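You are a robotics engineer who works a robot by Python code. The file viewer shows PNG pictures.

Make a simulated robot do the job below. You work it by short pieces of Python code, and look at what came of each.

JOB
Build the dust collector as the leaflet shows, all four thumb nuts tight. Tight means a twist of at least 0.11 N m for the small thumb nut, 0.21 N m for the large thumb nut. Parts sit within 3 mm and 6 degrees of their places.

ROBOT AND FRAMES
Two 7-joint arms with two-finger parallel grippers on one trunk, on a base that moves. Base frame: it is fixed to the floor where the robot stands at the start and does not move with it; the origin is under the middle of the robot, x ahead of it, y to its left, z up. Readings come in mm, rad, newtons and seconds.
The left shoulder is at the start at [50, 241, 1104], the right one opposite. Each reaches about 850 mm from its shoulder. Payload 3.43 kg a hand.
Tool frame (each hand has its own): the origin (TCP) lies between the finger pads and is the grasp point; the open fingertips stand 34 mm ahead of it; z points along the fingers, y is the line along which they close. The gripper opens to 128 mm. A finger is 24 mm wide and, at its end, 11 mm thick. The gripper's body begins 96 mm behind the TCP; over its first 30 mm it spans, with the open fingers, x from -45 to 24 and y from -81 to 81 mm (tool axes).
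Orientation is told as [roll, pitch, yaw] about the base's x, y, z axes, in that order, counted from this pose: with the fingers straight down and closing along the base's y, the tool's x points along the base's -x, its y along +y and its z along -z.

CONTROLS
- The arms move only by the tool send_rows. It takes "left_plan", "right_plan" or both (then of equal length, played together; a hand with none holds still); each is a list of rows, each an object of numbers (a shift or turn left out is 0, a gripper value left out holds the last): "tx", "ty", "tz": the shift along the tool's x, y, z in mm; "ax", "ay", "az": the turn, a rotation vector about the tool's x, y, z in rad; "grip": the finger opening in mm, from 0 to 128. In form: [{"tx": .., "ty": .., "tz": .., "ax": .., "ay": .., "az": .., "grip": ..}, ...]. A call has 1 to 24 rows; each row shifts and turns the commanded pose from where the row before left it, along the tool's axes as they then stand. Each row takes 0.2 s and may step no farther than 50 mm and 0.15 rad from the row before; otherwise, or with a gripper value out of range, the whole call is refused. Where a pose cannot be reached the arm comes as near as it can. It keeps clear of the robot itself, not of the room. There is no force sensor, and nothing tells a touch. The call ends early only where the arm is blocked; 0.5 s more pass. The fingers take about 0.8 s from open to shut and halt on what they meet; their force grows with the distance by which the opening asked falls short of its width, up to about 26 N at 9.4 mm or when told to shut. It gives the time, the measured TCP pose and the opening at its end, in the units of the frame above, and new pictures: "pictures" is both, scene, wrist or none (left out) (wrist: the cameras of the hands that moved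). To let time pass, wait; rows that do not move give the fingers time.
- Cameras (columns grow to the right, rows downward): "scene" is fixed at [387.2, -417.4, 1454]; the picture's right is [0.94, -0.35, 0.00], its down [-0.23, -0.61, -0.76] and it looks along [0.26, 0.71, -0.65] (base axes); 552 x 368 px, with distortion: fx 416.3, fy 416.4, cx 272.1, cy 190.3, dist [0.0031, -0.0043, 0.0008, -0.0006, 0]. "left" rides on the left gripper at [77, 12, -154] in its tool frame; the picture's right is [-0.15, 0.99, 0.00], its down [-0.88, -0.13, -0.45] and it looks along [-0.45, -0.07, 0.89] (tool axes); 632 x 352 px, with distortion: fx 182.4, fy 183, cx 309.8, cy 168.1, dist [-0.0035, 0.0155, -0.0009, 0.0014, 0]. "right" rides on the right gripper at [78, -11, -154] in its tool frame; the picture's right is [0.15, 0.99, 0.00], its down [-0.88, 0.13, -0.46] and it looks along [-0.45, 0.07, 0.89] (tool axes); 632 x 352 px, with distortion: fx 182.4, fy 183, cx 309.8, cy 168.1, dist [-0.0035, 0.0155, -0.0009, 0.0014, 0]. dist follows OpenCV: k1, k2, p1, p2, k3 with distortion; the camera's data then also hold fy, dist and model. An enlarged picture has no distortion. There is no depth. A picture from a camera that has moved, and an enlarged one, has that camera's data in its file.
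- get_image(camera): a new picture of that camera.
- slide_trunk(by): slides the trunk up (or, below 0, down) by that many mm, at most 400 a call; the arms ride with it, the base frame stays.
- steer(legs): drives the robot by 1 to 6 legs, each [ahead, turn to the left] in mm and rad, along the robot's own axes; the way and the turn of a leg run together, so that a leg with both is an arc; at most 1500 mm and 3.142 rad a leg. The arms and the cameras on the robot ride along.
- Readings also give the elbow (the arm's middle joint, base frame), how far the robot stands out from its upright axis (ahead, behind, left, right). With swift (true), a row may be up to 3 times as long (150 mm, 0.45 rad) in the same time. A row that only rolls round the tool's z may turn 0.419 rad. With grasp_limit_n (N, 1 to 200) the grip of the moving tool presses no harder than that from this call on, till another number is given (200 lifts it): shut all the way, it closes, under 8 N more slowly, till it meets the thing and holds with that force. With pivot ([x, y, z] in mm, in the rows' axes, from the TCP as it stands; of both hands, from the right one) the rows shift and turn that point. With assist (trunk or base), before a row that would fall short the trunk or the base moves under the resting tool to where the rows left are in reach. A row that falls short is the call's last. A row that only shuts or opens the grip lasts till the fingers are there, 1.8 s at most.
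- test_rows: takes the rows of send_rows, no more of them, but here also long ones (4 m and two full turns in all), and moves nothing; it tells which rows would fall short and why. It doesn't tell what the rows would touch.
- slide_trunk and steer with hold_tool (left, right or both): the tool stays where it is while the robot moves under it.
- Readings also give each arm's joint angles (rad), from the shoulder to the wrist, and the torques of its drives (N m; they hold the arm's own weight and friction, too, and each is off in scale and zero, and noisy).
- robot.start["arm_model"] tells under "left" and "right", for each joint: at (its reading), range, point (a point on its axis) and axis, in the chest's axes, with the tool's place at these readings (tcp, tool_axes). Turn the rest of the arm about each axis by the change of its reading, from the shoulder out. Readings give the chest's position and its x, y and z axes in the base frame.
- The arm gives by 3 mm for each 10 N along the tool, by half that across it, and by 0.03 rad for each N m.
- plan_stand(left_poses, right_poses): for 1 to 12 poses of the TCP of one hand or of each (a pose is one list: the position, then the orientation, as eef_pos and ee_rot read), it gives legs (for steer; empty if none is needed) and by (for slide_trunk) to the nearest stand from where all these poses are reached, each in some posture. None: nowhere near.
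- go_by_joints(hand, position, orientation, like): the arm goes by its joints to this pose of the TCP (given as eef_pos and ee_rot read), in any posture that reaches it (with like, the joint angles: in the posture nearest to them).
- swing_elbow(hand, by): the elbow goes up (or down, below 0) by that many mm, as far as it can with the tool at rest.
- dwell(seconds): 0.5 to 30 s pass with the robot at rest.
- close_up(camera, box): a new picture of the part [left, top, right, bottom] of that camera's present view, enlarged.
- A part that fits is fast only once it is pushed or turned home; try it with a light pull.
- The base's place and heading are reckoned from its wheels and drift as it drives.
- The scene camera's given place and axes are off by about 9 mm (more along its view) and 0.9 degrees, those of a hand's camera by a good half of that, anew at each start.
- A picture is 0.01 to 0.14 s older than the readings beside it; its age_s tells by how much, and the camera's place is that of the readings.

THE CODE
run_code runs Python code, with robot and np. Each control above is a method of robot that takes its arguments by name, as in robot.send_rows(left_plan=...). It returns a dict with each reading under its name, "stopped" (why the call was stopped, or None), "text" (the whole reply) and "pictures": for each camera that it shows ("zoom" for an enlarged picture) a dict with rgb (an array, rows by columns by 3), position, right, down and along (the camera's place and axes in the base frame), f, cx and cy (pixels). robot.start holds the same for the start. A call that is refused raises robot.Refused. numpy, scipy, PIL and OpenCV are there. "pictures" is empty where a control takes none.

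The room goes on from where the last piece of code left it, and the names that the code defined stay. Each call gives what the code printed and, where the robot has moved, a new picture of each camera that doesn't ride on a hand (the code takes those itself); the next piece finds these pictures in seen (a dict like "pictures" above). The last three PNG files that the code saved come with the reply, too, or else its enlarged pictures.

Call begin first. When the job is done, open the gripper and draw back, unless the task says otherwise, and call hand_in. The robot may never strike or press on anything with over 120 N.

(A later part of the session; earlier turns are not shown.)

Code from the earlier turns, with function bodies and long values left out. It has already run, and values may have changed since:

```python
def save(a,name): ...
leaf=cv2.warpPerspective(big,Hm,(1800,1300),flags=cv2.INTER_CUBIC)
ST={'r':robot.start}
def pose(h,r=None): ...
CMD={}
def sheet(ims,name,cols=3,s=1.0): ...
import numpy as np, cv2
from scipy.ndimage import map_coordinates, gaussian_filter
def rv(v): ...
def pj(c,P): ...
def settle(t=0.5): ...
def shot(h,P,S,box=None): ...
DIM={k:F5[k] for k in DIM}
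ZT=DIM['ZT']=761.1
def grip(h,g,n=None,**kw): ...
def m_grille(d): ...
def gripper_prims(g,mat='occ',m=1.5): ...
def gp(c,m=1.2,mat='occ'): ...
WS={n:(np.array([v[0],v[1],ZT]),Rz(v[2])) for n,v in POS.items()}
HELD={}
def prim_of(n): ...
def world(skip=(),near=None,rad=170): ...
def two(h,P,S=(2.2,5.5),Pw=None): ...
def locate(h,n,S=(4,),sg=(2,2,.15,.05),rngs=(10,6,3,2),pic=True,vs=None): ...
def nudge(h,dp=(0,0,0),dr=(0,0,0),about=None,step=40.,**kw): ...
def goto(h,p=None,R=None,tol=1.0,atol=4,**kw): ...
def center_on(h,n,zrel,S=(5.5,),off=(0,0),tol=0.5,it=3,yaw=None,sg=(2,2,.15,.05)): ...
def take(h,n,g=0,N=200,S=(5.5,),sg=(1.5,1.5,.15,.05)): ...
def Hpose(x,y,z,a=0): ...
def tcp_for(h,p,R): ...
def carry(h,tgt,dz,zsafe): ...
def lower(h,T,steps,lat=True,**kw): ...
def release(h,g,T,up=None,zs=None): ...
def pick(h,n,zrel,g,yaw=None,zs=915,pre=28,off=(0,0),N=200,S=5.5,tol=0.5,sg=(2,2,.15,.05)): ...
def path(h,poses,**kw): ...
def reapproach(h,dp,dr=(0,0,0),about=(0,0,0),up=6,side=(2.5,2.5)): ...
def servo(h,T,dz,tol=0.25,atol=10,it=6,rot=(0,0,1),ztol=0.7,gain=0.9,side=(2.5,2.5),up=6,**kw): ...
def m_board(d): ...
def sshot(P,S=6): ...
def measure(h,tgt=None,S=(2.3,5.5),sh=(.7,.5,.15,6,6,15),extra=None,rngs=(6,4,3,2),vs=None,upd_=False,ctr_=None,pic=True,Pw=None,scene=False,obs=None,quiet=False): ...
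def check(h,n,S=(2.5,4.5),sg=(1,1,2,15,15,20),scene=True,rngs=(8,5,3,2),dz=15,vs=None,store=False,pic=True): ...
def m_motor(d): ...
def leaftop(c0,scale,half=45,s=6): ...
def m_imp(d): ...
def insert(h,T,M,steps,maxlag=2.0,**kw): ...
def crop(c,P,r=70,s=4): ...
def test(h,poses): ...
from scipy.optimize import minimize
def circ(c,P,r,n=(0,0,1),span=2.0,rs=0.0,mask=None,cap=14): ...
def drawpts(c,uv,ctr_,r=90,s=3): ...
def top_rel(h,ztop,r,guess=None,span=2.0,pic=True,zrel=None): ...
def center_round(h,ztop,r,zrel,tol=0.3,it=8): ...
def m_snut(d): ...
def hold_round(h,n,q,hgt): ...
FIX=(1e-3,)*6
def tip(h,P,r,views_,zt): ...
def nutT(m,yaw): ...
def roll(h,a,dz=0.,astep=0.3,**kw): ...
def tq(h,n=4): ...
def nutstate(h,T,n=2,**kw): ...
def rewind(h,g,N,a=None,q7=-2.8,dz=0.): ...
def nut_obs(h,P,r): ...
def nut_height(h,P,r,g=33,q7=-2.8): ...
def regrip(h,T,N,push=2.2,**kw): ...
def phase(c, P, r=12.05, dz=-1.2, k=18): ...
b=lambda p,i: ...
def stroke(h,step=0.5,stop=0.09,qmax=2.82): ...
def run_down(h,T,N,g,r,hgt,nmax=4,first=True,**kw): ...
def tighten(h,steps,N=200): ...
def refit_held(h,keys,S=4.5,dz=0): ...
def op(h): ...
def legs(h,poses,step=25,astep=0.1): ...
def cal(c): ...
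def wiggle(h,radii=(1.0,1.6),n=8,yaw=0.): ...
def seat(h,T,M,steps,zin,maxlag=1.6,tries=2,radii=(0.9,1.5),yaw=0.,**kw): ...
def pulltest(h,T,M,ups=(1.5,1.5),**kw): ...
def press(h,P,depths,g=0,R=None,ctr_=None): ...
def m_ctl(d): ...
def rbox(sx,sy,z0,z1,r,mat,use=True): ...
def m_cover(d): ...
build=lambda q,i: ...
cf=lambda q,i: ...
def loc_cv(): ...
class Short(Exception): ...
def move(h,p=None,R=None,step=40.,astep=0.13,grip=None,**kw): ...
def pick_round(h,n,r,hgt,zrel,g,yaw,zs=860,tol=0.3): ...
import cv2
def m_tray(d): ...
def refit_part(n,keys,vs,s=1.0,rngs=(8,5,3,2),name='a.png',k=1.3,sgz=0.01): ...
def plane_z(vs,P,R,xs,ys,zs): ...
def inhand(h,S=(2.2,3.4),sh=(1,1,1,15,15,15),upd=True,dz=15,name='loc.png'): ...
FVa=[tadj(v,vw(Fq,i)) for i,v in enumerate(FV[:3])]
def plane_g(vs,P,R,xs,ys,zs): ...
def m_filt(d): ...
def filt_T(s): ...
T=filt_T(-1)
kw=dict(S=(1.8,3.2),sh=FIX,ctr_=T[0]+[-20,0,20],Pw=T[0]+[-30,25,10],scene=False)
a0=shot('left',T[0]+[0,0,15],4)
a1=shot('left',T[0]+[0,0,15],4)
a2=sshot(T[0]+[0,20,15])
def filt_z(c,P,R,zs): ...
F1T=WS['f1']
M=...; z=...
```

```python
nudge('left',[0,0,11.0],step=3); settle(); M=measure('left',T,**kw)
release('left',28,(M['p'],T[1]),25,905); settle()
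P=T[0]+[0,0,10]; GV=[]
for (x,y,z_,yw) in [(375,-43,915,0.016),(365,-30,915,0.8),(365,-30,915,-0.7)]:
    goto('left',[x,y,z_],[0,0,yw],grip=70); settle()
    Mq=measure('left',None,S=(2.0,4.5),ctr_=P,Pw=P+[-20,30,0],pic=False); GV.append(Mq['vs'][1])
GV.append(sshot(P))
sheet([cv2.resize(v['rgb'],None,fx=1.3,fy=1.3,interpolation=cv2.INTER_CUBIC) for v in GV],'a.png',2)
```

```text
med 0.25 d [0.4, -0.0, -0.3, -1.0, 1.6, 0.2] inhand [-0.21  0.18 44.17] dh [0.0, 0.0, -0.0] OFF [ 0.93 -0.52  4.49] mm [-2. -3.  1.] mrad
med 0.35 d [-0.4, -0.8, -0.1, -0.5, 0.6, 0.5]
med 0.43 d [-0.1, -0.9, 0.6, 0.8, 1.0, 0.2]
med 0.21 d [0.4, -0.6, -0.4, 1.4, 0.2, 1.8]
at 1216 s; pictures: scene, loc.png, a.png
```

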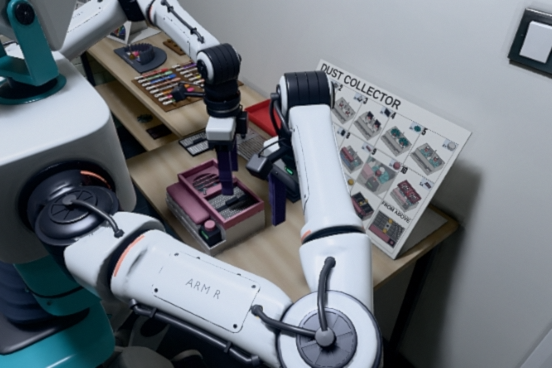

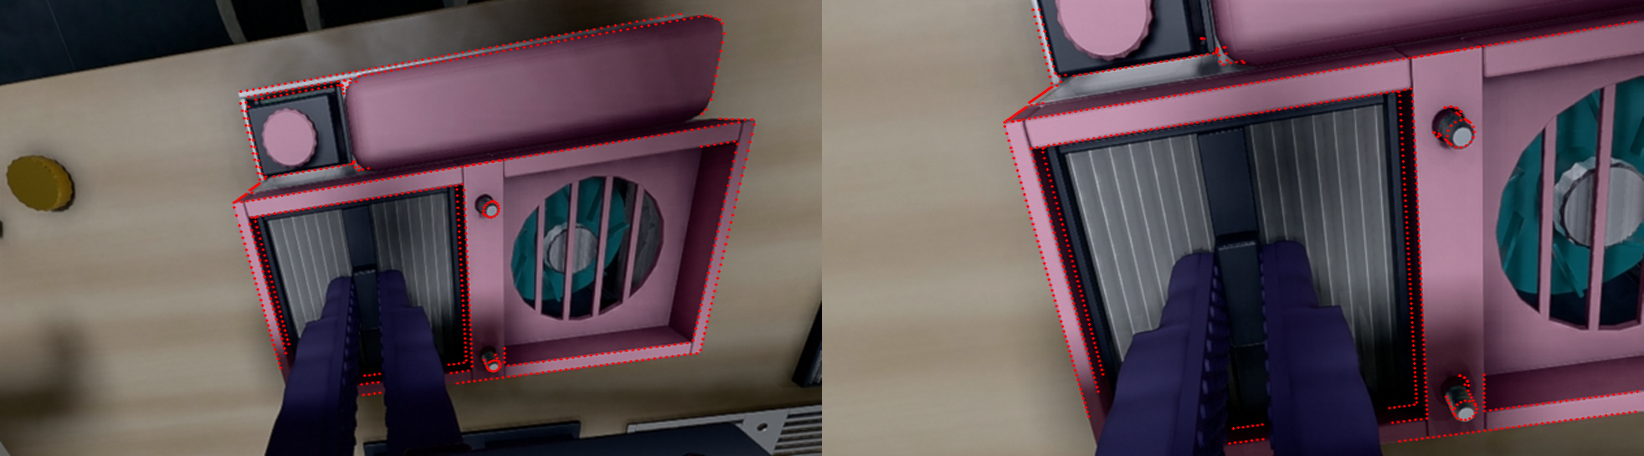

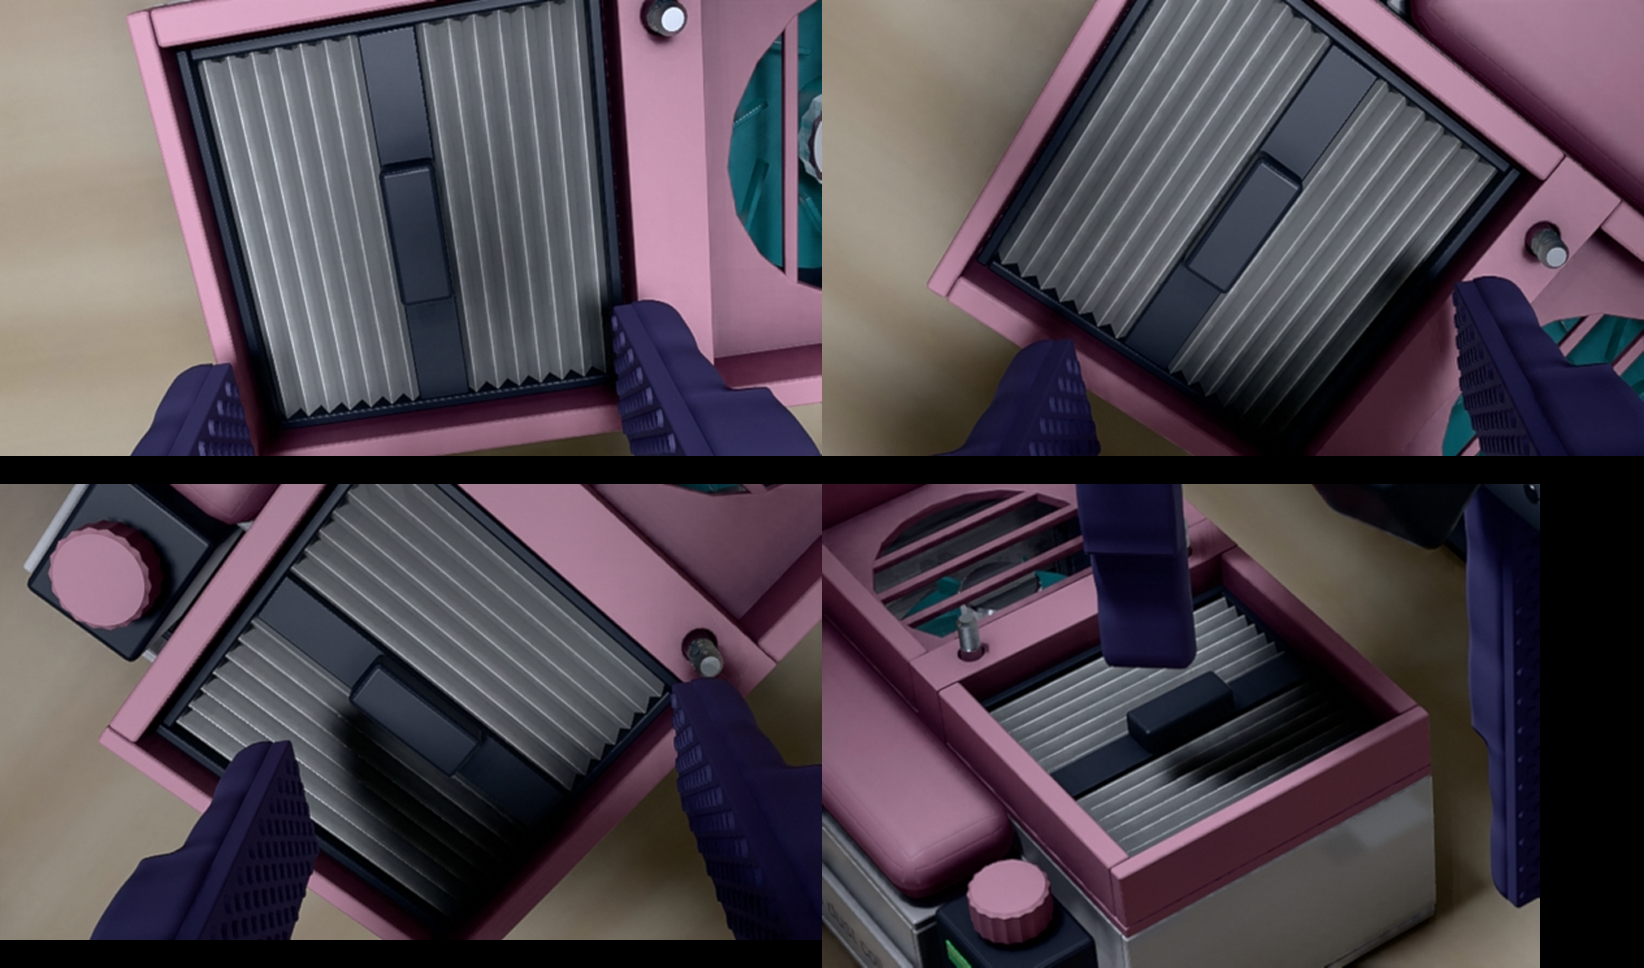

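```python
def handle_sheet(views,T,zs,name='a.png'):
    O=plane_g(views,*T,np.arange(-22,22,.125),np.arange(-10,10,.125),zs)
    im=np.vstack([np.hstack([np.clip((a-np.percentile(a,1))/(np.percentile(a,99)-np.percentile(a,1))*255,0,255) for a in r]) for r in O]).astype(np.uint8); im=np.dstack([im]*3)
    for i in range(len(zs)):
        for j in range(len(views)):
            for sx in(-14,14):
                for sy in(-5,5): cv2.drawMarker(im,(int(j*352+(sx+22)*8),int(i*160+(sy+10)*8)),(255,0,0),cv2.MARKER_CROSS,7,1)
    save(cv2.resize(im,None,fx=1.2,fy=1.2,interpolation=cv2.INTER_CUBIC),name)
handle_sheet(GV,T,[18,20,22,24])
def match_filter(views,T,ref,refT,x0=(0,0,0,0,0,0)):
    xs=np.arange(-43,43.1,.5); X,Y=np.meshgrid(xs,xs)
    def samp(v,P,R):
        Q=P+np.c_[X.ravel(),Y.ravel(),np.full(X.size,8.0)]@R.T; uv=pj(v,Q); H_,W_=v['rgb'].shape[:2]
        a=map_coordinates(np.log(10+v['rgb'].astype(np.float32).mean(2)),[uv[:,1],uv[:,0]],order=1,mode='nearest').reshape(X.shape)
        ok=((uv[:,0]>2)&(uv[:,0]<W_-2)&(uv[:,1]>2)&(uv[:,1]<H_-2)).reshape(X.shape)&~((np.abs(X)<22)&(np.abs(Y)<11))
        return gaussian_filter(a,.7)-gaussian_filter(a,5),ok
    ts=[samp(r,*refT) for r in ref]
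    def sc(x):
        P=T[0]+x[:3]; R=rv(np.array(x[3:])/100)@T[1]; s=0
        for v,(t,ok0) in zip(views,ts):
            a,ok=samp(v,P,R); ok=ok&ok0; s+=(a[ok]@t[ok])/np.linalg.norm(a[ok])/np.linalg.norm(t[ok])
        return -s/len(views)
    res=[]
    for z0 in (0,3,6):
        x0=np.array([0.5,0,z0,0,0,0.]); r=minimize(sc,x0,method='Nelder-Mead',options=dict(initial_simplex=np.vstack([x0,x0+0.6*np.eye(6)]),xatol=.02,fatol=1e-4)); res.append((round(-r.fun,3),np.round(r.x,2)))
    return res
for r in match_filter(GV[:3],T,FVa,F1T): print(r)
```

```text
(np.float64(0.728), array([-0.05,  1.29,  1.46, -0.53,  0.5 ,  0.11]))
(np.float64(0.728), array([-0.05,  1.29,  1.45, -0.53,  0.5 ,  0.11]))
(np.float64(0.728), array([-0.04,  1.29,  1.45, -0.53,  0.5 ,  0.11]))
at 1216 s; pictures: a.png
```

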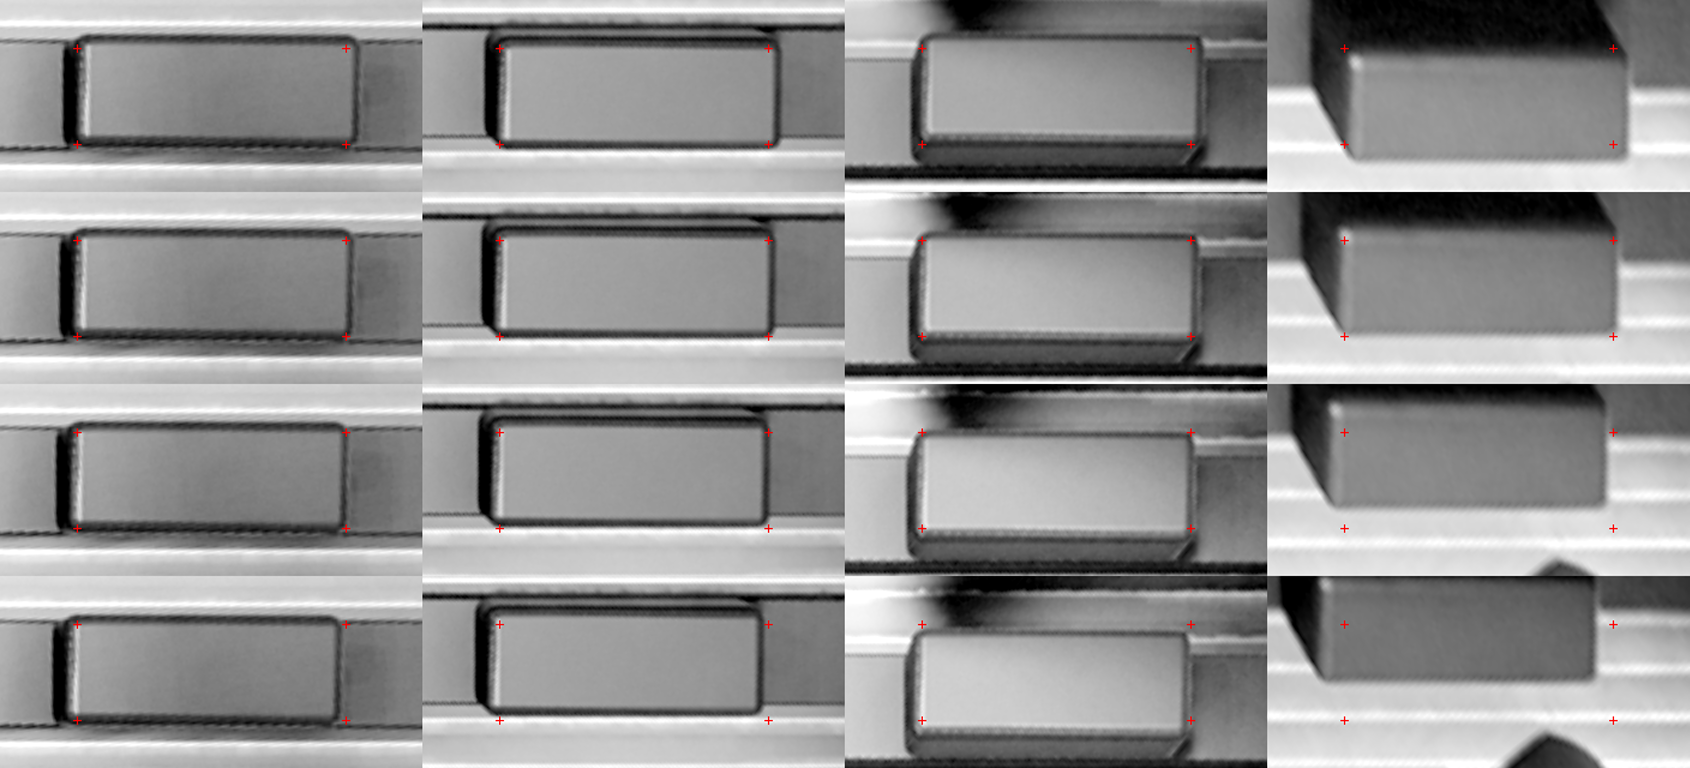

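```python
WS['f1']=(T[0]+[0,0,1.5],T[1])
def touch(h,P,steps=(2,2,2),R=(0,0,0.016),ctr_=None,start=3.0,zs=None):
    """fingertips' true height where they stop on the face near P"""
    if zs: p,_=CMD[h]; move(h,[p[0],p[1],zs]); move(h,[P[0],P[1],zs],list(R),grip=0)
    goto(h,P+[0,0,34+9],list(R),grip=0); settle(); k2=dict(S=(2.0,),ctr_=P if ctr_ is None else ctr_,quiet=True,pic=False)
    M=measure(h,None,**k2); d=P+[0,0,34+start]-M['tp']; nudge(h,d,step=3); settle(); M=measure(h,None,**k2); z=M['tp'][2]-34; z0=z; print('start %.2f'%z)
    for s_ in steps:
        nudge(h,[0,0,-s_],step=2); settle(); M=measure(h,None,**k2); z-=s_
        print('  tip cmd %.2f true %.2f read %.2f lag %.2f'%(z,M['tp'][2]-34,pose(h)[0][2]-34,M['tp'][2]-34-z))
        if M['tp'][2]-34-z>2.5: break
    nudge(h,[0,0,z0-z+6],step=6)
pt,Rt=WS['tr']; C_=pt+[-25,0,15]
print('handle'); touch('left',T[0]+[0,0,20],(2,2,2,2),ctr_=C_,start=5,zs=905)
print('floor'); touch('left',pt+Rt@np.array([-24,79,3.]),(2,2,2,2,2),ctr_=C_+[0,30,0],start=7,zs=905)
print('bar'); touch('left',pt+Rt@np.array([0,0,23.3]),(2,2,2,2),ctr_=C_,start=3,zs=905)
p,_=CMD['left']; move('left',[p[0],p[1],910])
```

```text
handle
start 847.23
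  tip cmd 845.23 true 845.18 read 843.80 lag -0.06
  tip cmd 843.23 true 843.12 read 842.70 lag -0.12
  tip cmd 841.23 true 842.00 read 842.90 lag 0.77
  tip cmd 839.23 true 841.98 read 842.90 lag 2.75
floor
start 829.95
  tip cmd 827.95 true 828.42 read 828.50 lag 0.47
  tip cmd 825.95 true 826.43 read 826.80 lag 0.49
  tip cmd 823.95 true 823.99 read 824.20 lag 0.05
  tip cmd 821.95 true 822.89 read 823.00 lag 0.94
  tip cmd 819.95 true 822.87 read 823.00 lag 2.93
bar
start 845.56
  tip cmd 843.56 true 844.03 read 844.20 lag 0.47
  tip cmd 841.56 true 843.12 read 844.00 lag 1.56
  tip cmd 839.56 true 843.13 read 844.00 lag 3.56
at 1247 s; pictures: scene, 2649_zoom.png, 2652_zoom.png, 2655_zoom.png
```

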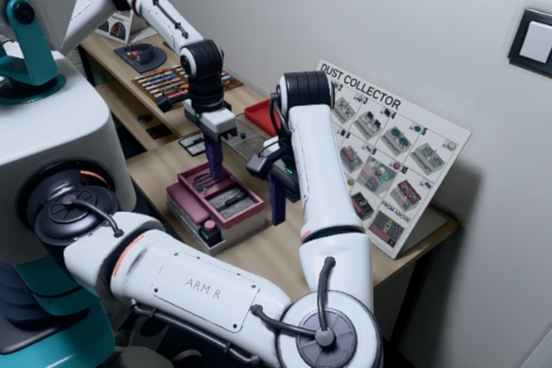

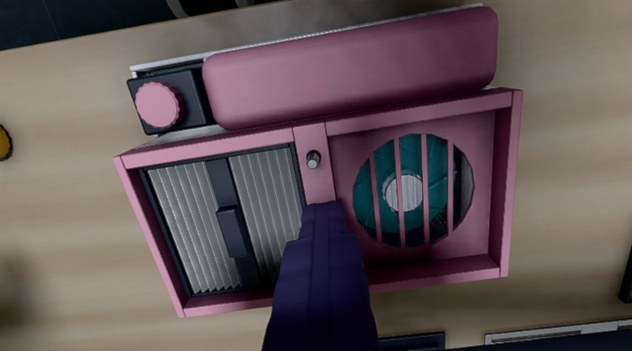

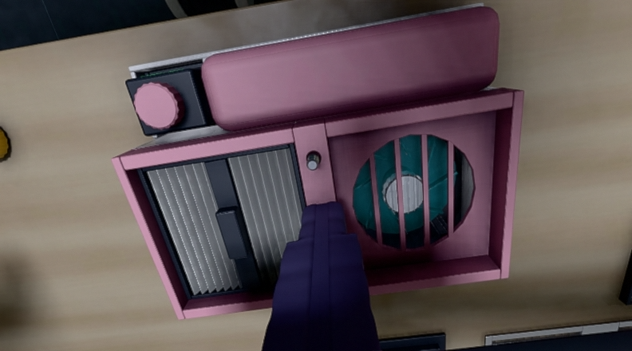

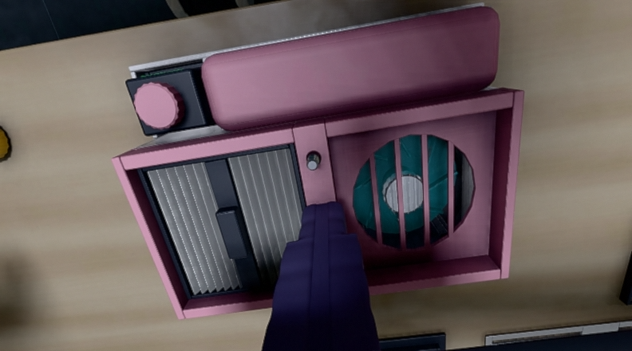

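```python
p2,R2=WS['f2']
move('left',[400,150,910],[0,0,0.008],grip=40); goto('left',[p2[0]+10,p2[1],870]); settle()
p2,R2,c=locate('left','f2',S=(4,),sg=(2,2,.3,.05)); WS['f2']=(p2*[1,1,0]+[0,0,ZT if 'ZT' in globals() else 761.1],R2); p2=WS['f2'][0]
def touch_r(h,P,steps=(2,2,2),R=(0,0,0.008),start=3.0):
    goto(h,P+[0,0,34+start+8],list(R),grip=0); goto(h,P+[0,0,34+start]); settle(); z=z0=pose(h)[0][2]-34; out=[]
    for s_ in steps:
        nudge(h,[0,0,-s_],step=2); settle(); z-=s_; zr=pose(h)[0][2]-34; out.append('%.1f/%.1f'%(z,zr))
        if zr-z>2.5: break
    print('  cmd/read',out); nudge(h,[0,0,z0-z+22],step=8)
print('handle'); touch_r('left',p2+[0,0,19],(2,2,2,2,2),start=4)
print('band'); touch_r('left',p2+[-31,0,9],(2,2,2,2,2),start=4)
print('table'); touch_r('left',p2+[-66,0,0],(2,2,2,2,2),start=4)
p,_=CMD['left']; move('left',[p[0],p[1],860])
```

```text
f2 at [451.19 296.61 761.06] yaw 0.008 rel [ -10.86    0.86 -109.8 ] med 0.09 n 189
handle
  cmd/read ['782.2/781.9', '780.2/780.3', '778.2/779.3', '776.2/779.3']
band
  cmd/read ['773.3/772.0', '771.3/770.4', '769.3/770.4', '767.3/770.4']
table
  cmd/read ['762.9/762.9', '760.9/761.8', '758.9/759.4', '756.9/759.4', '754.9/759.4']
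at 1280 s; pictures: scene, loc.png
```

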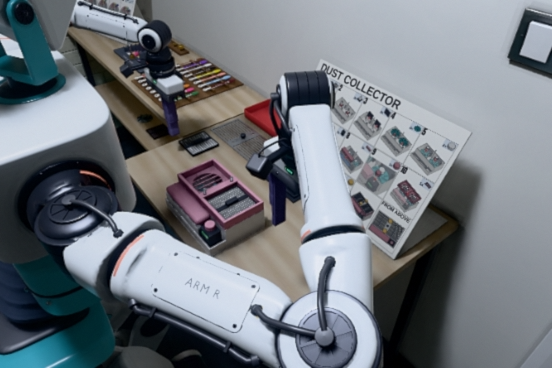

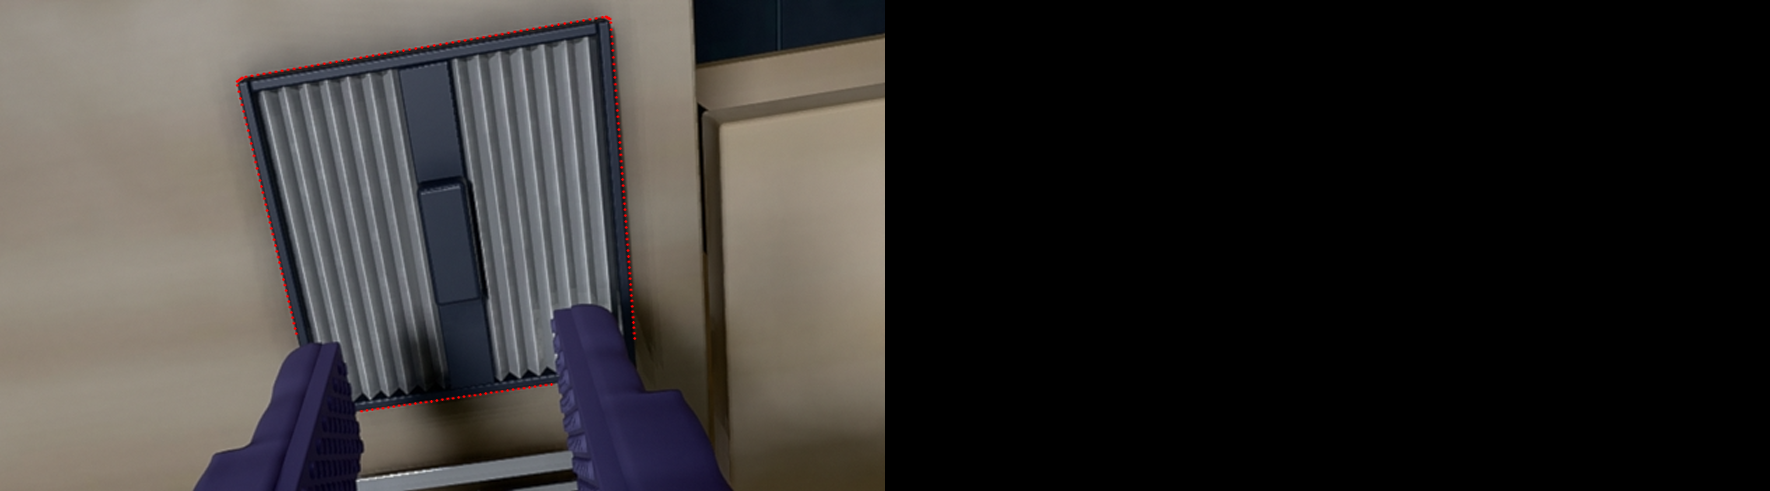

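```python
import os,glob
fs=sorted(glob.glob('*_zoom.png'),key=lambda s:int(s.split('_')[0])); print(os.getcwd(),len(fs),fs[-5:])
from PIL import Image
if fs:
    im=Image.open(fs[-1]); print(im.info)
```

```text
/workdir/runs/start0 0 []
at 1280 s; pictures: none, as the robot has not moved
```

```python
DIM.update(Fh=9.8,Fz=19.1,Fw=87.6,Fl=87.6); WS['f1']=(T[0]+[0,0,0.2],T[1])
pick('left','f2',44.6,28,yaw=0.008,zs=860,pre=22,S=4.2,tol=0.6,sg=(2,2,.6,.05))
def now(): return ST['r'].get('time',ST['r'].get('t'))
print(pose('left')[0], [k for k in ST['r'].keys()][:40])
```

```text
f2 at [451.69 295.96 761.09] yaw 0.008 rel [ -0.55  -0.68 -65.23] med 0.10 n 170
f2 at [452.08 297.07 761.5 ] yaw 0.008 rel [ -0.12  -0.55 -44.25] med 0.07 n 144
[451.41 297.74 805.5 ] ['stopped', 'text', 'time_s', 'left_eef_pos', 'left_ee_rot', 'left_opening', 'left_joint angles', 'left_joint torques', 'left_elbow', 'right_eef_pos', 'right_ee_rot', 'right_opening', 'right_joint angles', 'right_joint torques', 'right_elbow', 'trunk travel left (down, up)', 'robot x, y, heading', 'stands out', 'chest position', 'chest axes', 'pictures']
at 1283 s; pictures: scene, loc.png
```

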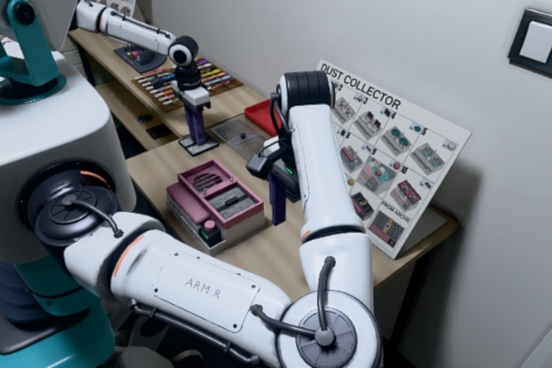

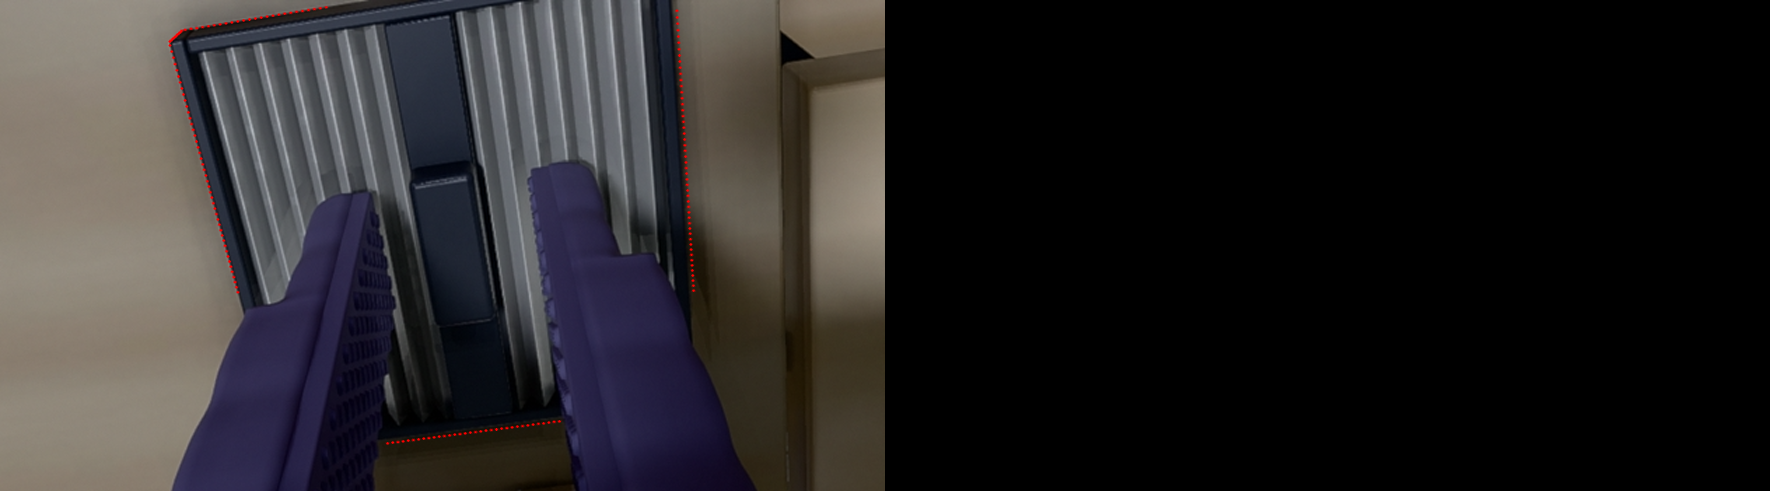

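```python
take('left','f2',N=200,S=(3.6,),sg=(1.5,1.5,.6,.05))
nudge('left',[0,0,8],step=2); settle()
ih=lambda: inhand('left',S=(3.4,),dz=5,sh=(1,1,3,10,10,10))
print(ST['r']['time_s']); ih()
for k in range(2):
    robot.dwell(seconds=5); settle(); print(ST['r']['time_s']); ih()
# a few quick moves low over the table
for k in range(2):
    nudge('left',[-30,0,0],step=15); nudge('left',[30,0,0],step=15); settle(); print('moved',ST['r']['time_s']); ih()
```

```text
opening 10.8
f2 at [452.38 297.88 760.19] yaw 0.007 rel [  0.12   0.37 -45.66] med 0.14 n 139
in hand [-0.21  0.46 45.66]
1285.7
inhand [-0.2   0.39 45.93] change [ 0.  -0.1  0.3  3.1  5.9  2.1] sd [0.06 0.05 0.19 6.81 5.1  1.41] tilt [1. 4. 0.] med 0.11 10.8
1291.2
inhand [-0.17  0.38 45.97] change [ 0.  -0.   0.   1.2  2.   0.6] sd [0.06 0.05 0.17 6.46 4.73 1.37] tilt [2. 6. 1.] med 0.11 10.8
1296.7
inhand [-0.18  0.38 45.96] change [-0.   0.  -0.   0.7  0.4  0.1] sd [0.06 0.05 0.17 6.5  4.8  1.38] tilt [3. 6. 1.] med 0.11 10.8
moved 1298.8
inhand [-0.18  0.37 45.98] change [ 0.  -0.   0.   0.4 -0.   0.1] sd [0.06 0.05 0.18 6.55 4.85 1.39] tilt [3. 6. 1.] med 0.11 10.8
moved 1300.8
inhand [-0.17  0.38 45.96] change [ 0.   0.  -0.   0.4  0.  -0. ] sd [0.06 0.05 0.18 6.56 4.85 1.39] tilt [4. 6. 1.] med 0.11 10.8
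at 1301 s; pictures: scene, loc.png
```

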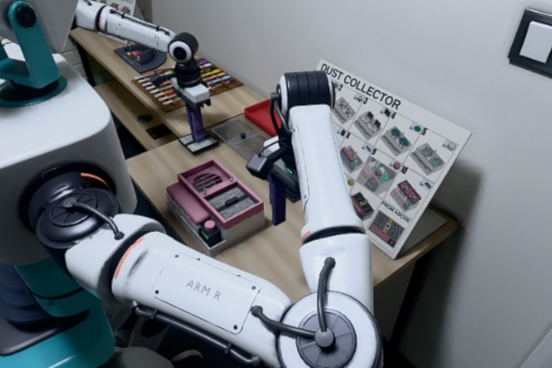

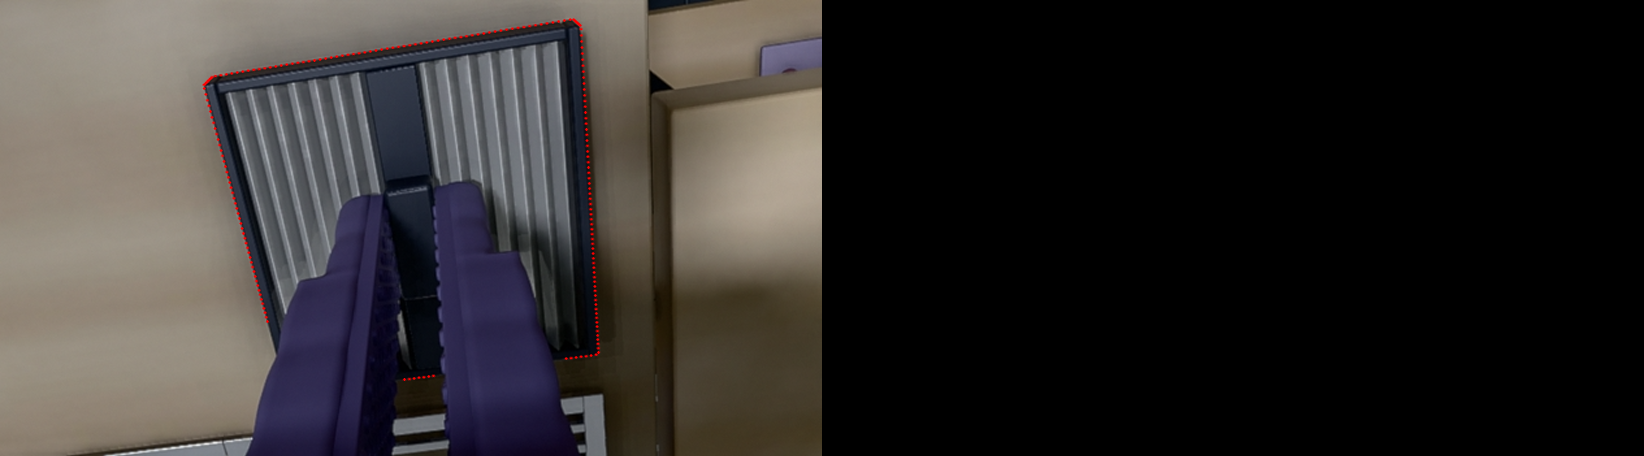

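```python
T=filt_T(1); T=(T[0]+[0,0,0.2],T[1]); tp,tR=tcp_for('left',*T); p,R=CMD['left']; zs=856+46
for z_ in (835,858,880,zs):
    ok=legs('left',[([p[0],p[1],z_],R)],step=8); settle(); ih()
    if not ok or HELD['left'][1][2]>48.5: ok=False; break
if ok:
    ok=legs('left',[([(p[0]+tp[0])/2,(p[1]+tp[1])/2+3,zs],tR)],step=15); settle(); ih()
if ok and HELD['left'][1][2]<48.5:
    ok=legs('left',[([tp[0],tp[1]+3,zs],tR)],step=15); settle(); ih()
```

```text
inhand [-0.21  0.34 46.05] change [-0.  -0.   0.1 -1.9 -1.9 -0. ] sd [0.06 0.04 0.15 6.   4.09 1.27] tilt [2. 4. 1.] med 0.07 10.8
inhand [-0.23  0.33 46.12] change [-0.  -0.   0.1 -0.7  0.3 -0.2] sd [0.05 0.04 0.14 6.04 4.1  1.25] tilt [1. 5. 1.] med 0.08 10.8
inhand [-0.23  0.33 46.13] change [ 0.  -0.   0.  -0.1  0.2 -0.1] sd [0.05 0.04 0.14 5.91 4.07 1.22] tilt [1. 5. 1.] med 0.08 10.8
inhand [-0.25  0.31 46.14] change [-0.  -0.   0.   2.2 -1.9  0.3] sd [0.05 0.04 0.13 5.93 4.04 1.22] tilt [3. 3. 1.] med 0.05 10.8
inhand [-0.21  0.3  46.15] change [ 0.  -0.   0.  -2.5  2.5 -0.9] sd [0.06 0.04 0.14 6.18 4.1  1.25] tilt [1. 6. 0.] med 0.07 10.8
inhand [-0.21  0.32 46.19] change [ 0.   0.   0.  -0.7 -2.3 -0.4] sd [0.06 0.04 0.14 6.06 4.19 1.37] tilt [ 0.  3. -0.] med 0.08 10.8
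at 1312 s; pictures: scene, loc.png
```

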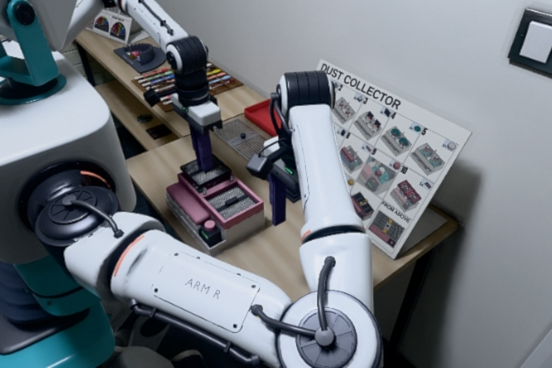

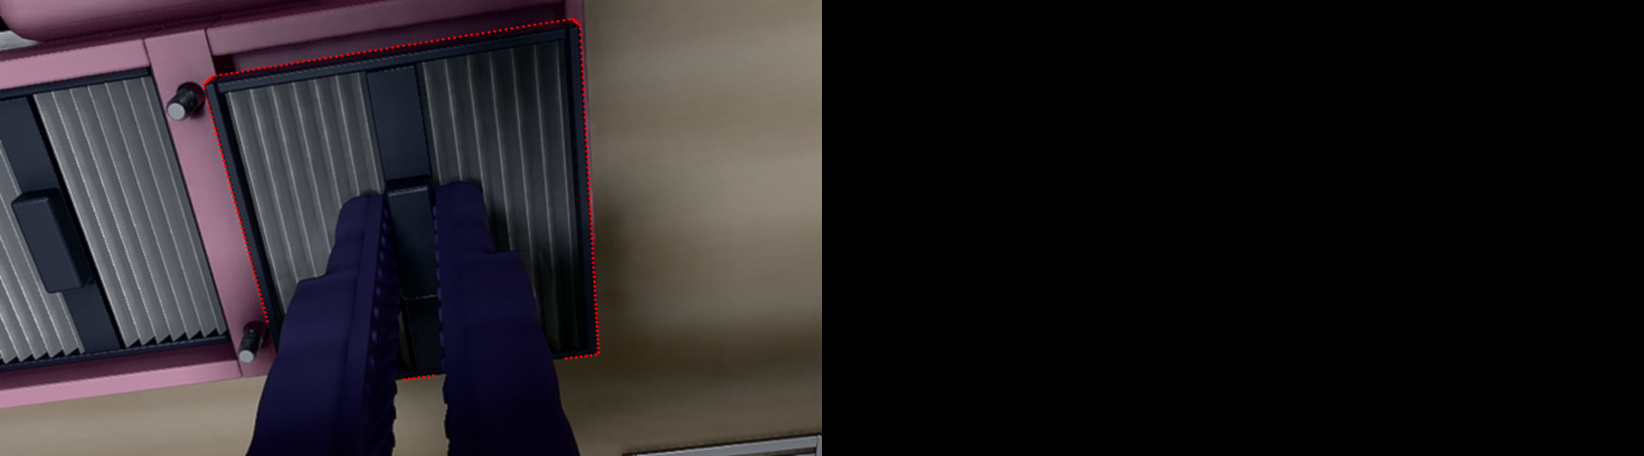

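```python
kw=dict(S=(1.8,3.2),sh=FIX,ctr_=T[0]+[-20,-15,20],Pw=T[0]+[-30,-25,10],scene=False)
M=measure('left',T,**kw)
M=servo('left',T,24.5,tol=0.45,atol=6,gain=0.7,ztol=1.2,M=M,**kw); print(M['ok'])
ih()
if M['ok']:
    M=seat('left',T,M,[2.5,2.5,3,4,4,3,2,2,2,2],2,tries=0,**kw)
```

```text
med 0.18 d [0.7, -0.8, -0.8, -1.0, 1.2, 0.1] inhand [-0.21  0.32 46.19] dh [0.0, 0.0, 0.0] OFF [ 1.33  1.47 32.85] mm [ 2. -6.  5.] mrad
med 0.22 d [0.4, -0.4, 0.0, -0.2, 1.8, 1.7] inhand [-0.21  0.32 46.19] dh [0.0, 0.0, 0.0] OFF [ 1.22  0.68 23.48] mm [ 3. -7. -4.] mrad
med 0.23 d [0.7, -0.7, 0.3, 0.7, 0.7, 1.7] inhand [-0.21  0.32 46.19] dh [0.0, 0.0, 0.0] OFF [ 0.1   0.7  26.38] mm [ 3. -7.  5.] mrad
med 0.27 d [1.0, -0.6, 0.5, 0.7, 1.2, 1.3] inhand [-0.21  0.32 46.19] dh [0.0, 0.0, 0.0] OFF [-0.05  0.36 23.77] mm [ 3. -9. -4.] mrad
True
inhand [-0.18  0.3  46.16] change [ 0.  -0.  -0.   0.5  0.7  0.8] sd [0.07 0.04 0.15 6.57 5.34 1.58] tilt [1. 4. 1.] med 0.06 10.8
cmd 21.27 lag -0.68 off [-0.24  0.31 20.59] [ 3. -7. -5.] med 0.27 10.8
cmd 18.77 lag -0.23 off [-0.27  0.29 18.54] [ 3. -6. -5.] med 0.29 10.8
cmd 15.77 lag -0.82 off [-0.17  0.23 14.95] [ 2. -6. -5.] med 0.42 10.8
cmd 11.77 lag 0.18 off [-0.12  0.42 11.96] [ 2. -6. -5.] med 0.29 10.8
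cmd 7.77 lag -1.12 off [-0.59  0.    6.66] [ 1. -5. -4.] med 0.28 10.8
cmd 4.77 lag -1.06 off [-0.47 -0.04  3.72] [ 1. -9. -3.] med 0.30 10.8
cmd 2.77 lag -0.07 off [-0.52 -0.03  2.7 ] [ 1. -7. -3.] med 0.29 10.8
cmd 0.77 lag 0.05 off [-0.62 -0.11  0.83] [-0. -3. -3.] med 0.30 10.8
cmd -1.23 lag 1.42 off [-0.48  0.01  0.19] [ 1.  5. -3.] med 0.31 10.8
cmd -3.23 lag 3.36 off [-0.44  0.03  0.13] [ 1.  4. -3.] med 0.30 10.8
at 1330 s; pictures: scene, loc.png
```

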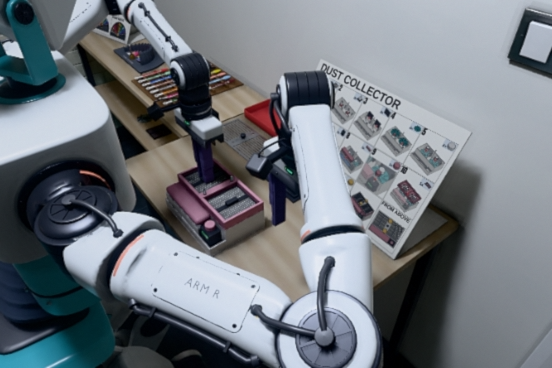

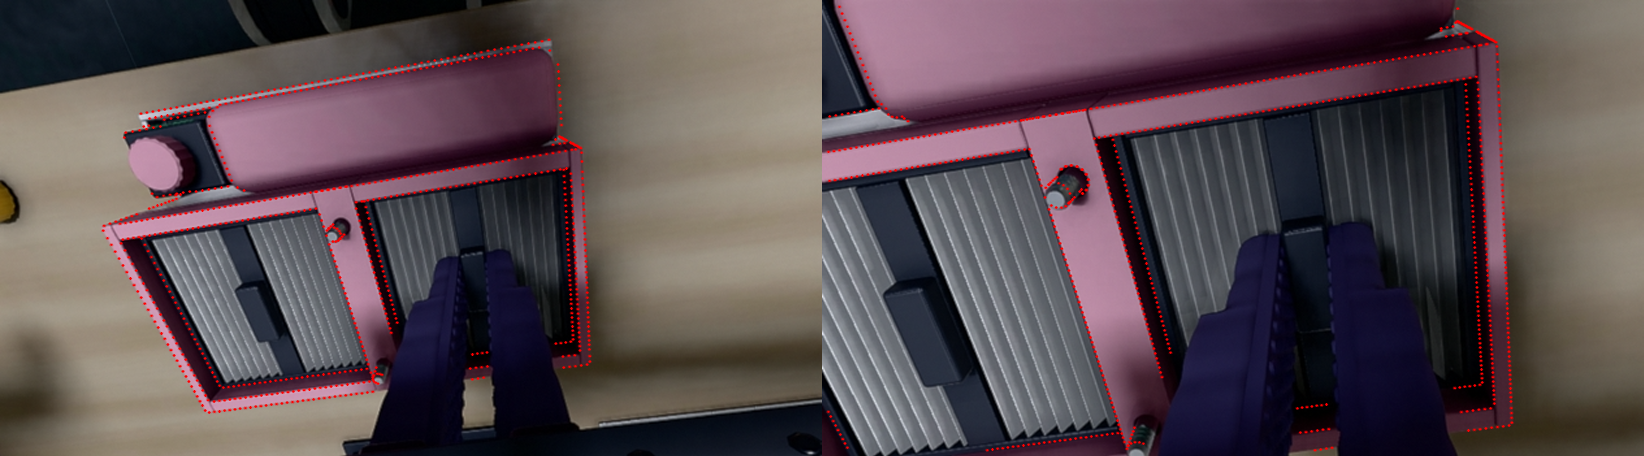

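```python
nudge('left',[0,0,2.8],step=3); settle()
release('left',28,(M['p'],T[1]),25,905); settle()
print('handle f2'); touch('left',T[0]+[0,0,19],(2,2,2),ctr_=pt+[-25,20,15],start=3)
goto('left',[372,10,935],[0,0,0.016],grip=110); settle()
Mq=measure('left',None,S=(2.0,3.2),ctr_=pt+[0,0,15],Pw=pt+[-20,0,10],scene=True)
save(cv2.resize(Mq['vs'][1]['rgb'],None,fx=2,fy=2,interpolation=cv2.INTER_CUBIC),'a.png')
```

```text
handle f2
start 844.23
  tip cmd 842.23 true 842.26 read 843.40 lag 0.04
  tip cmd 840.23 true 842.09 read 843.20 lag 1.86
  tip cmd 838.23 true 842.02 read 843.20 lag 3.80
med 0.29 d [0.2, 0.4, -0.9, 0.1, -0.3, -1.8]
at 1343 s; pictures: scene, loc.png, a.png
```

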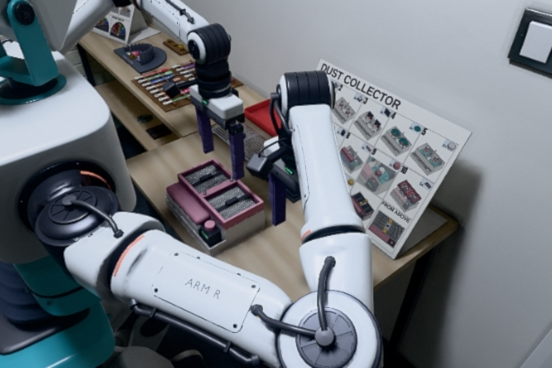

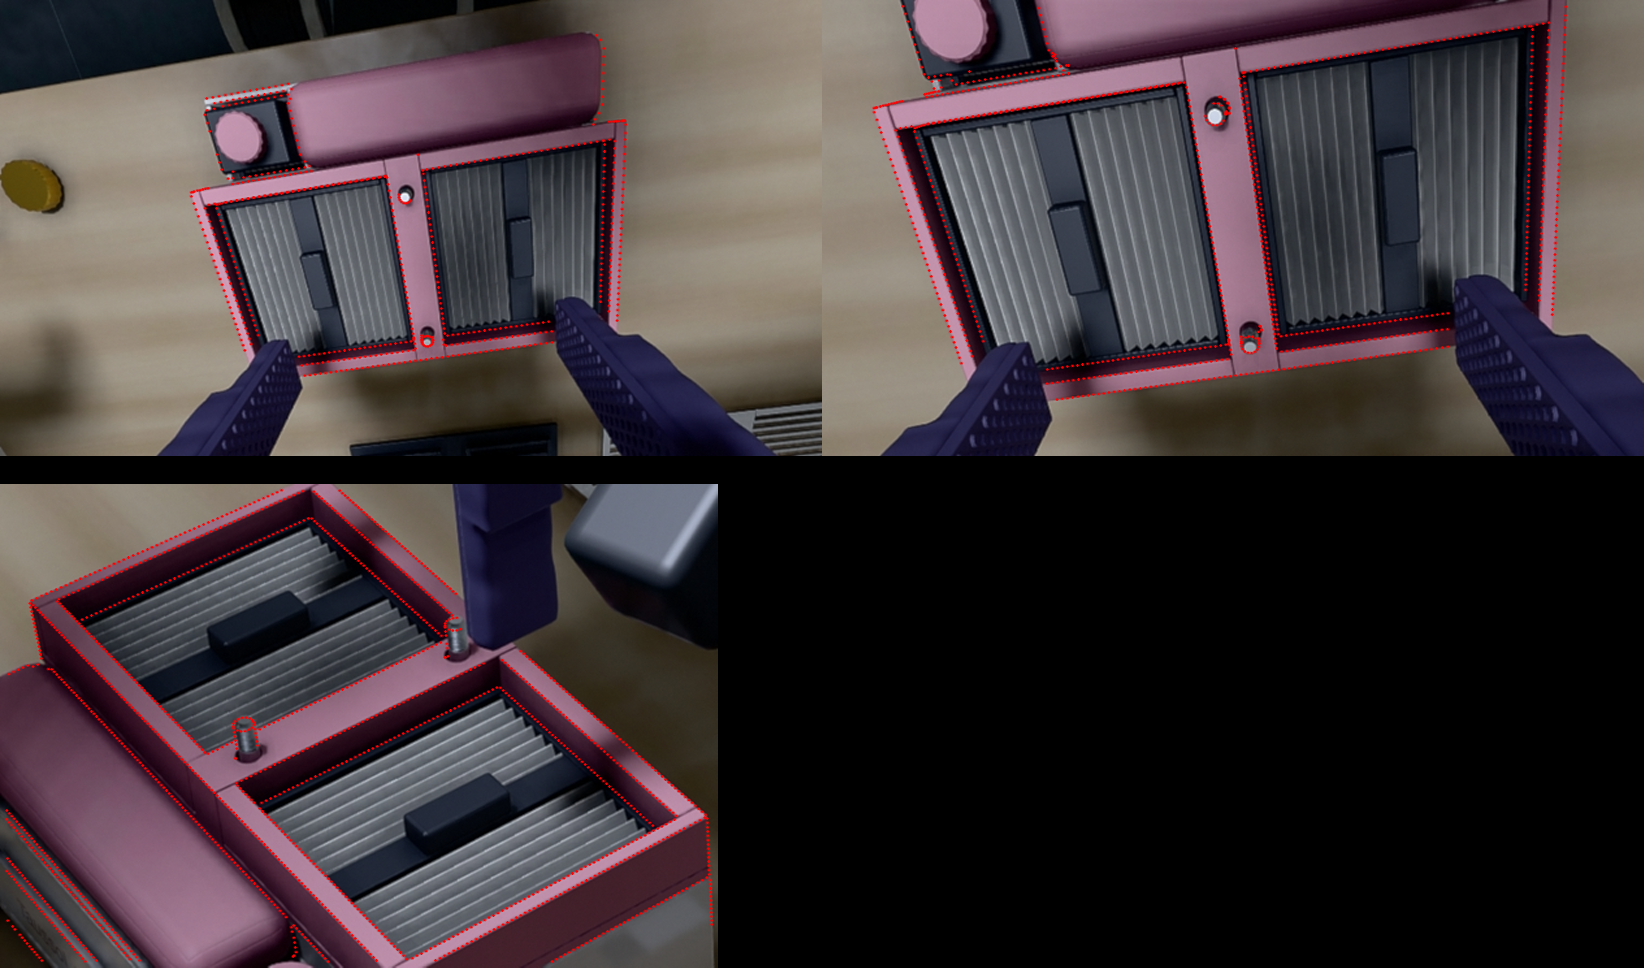

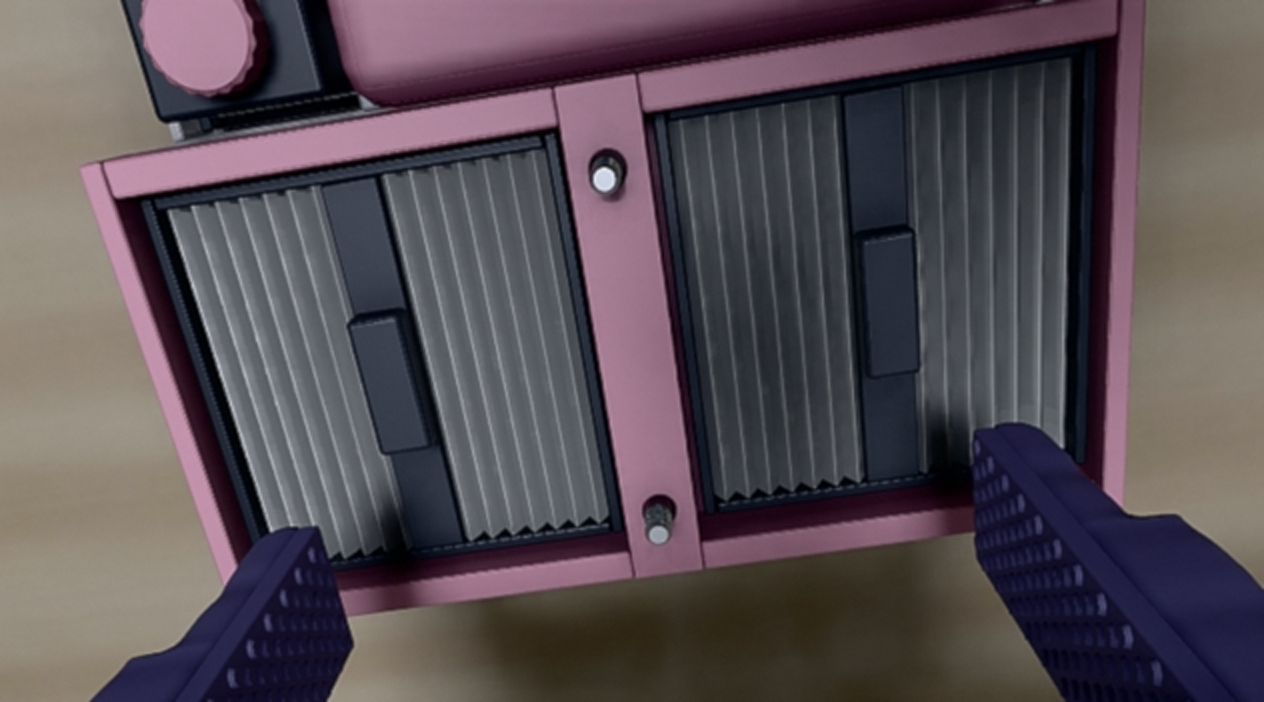

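```python
p,R=WS['gr']; RV=[]
move('left',[480,200,930],[0,0,0.008],grip=100)
for (x,y,z_,yw) in [(590,242,905,0.008),(575,250,915,0.8),(575,235,915,-0.7)]:
    goto('left',[x,y,z_],[0,0,yw]); settle()
    RV.append(shot('left',p+[0,0,3],3.5))
RV.append(sshot(p+[0,0,5]))
sheet([cv2.resize(v['rgb'],None,fx=1.4,fy=1.4,interpolation=cv2.INTER_CUBIC) for v in RV],'b.png',2)
save(cv2.resize(np.hstack([leaf[960:1250,400:700],leaf[960:1250,1410:1740]]),None,fx=2.8,fy=2.8,interpolation=cv2.INTER_CUBIC),'a.png')
```

```text
at 1356 s; pictures: scene, b.png, a.png
```

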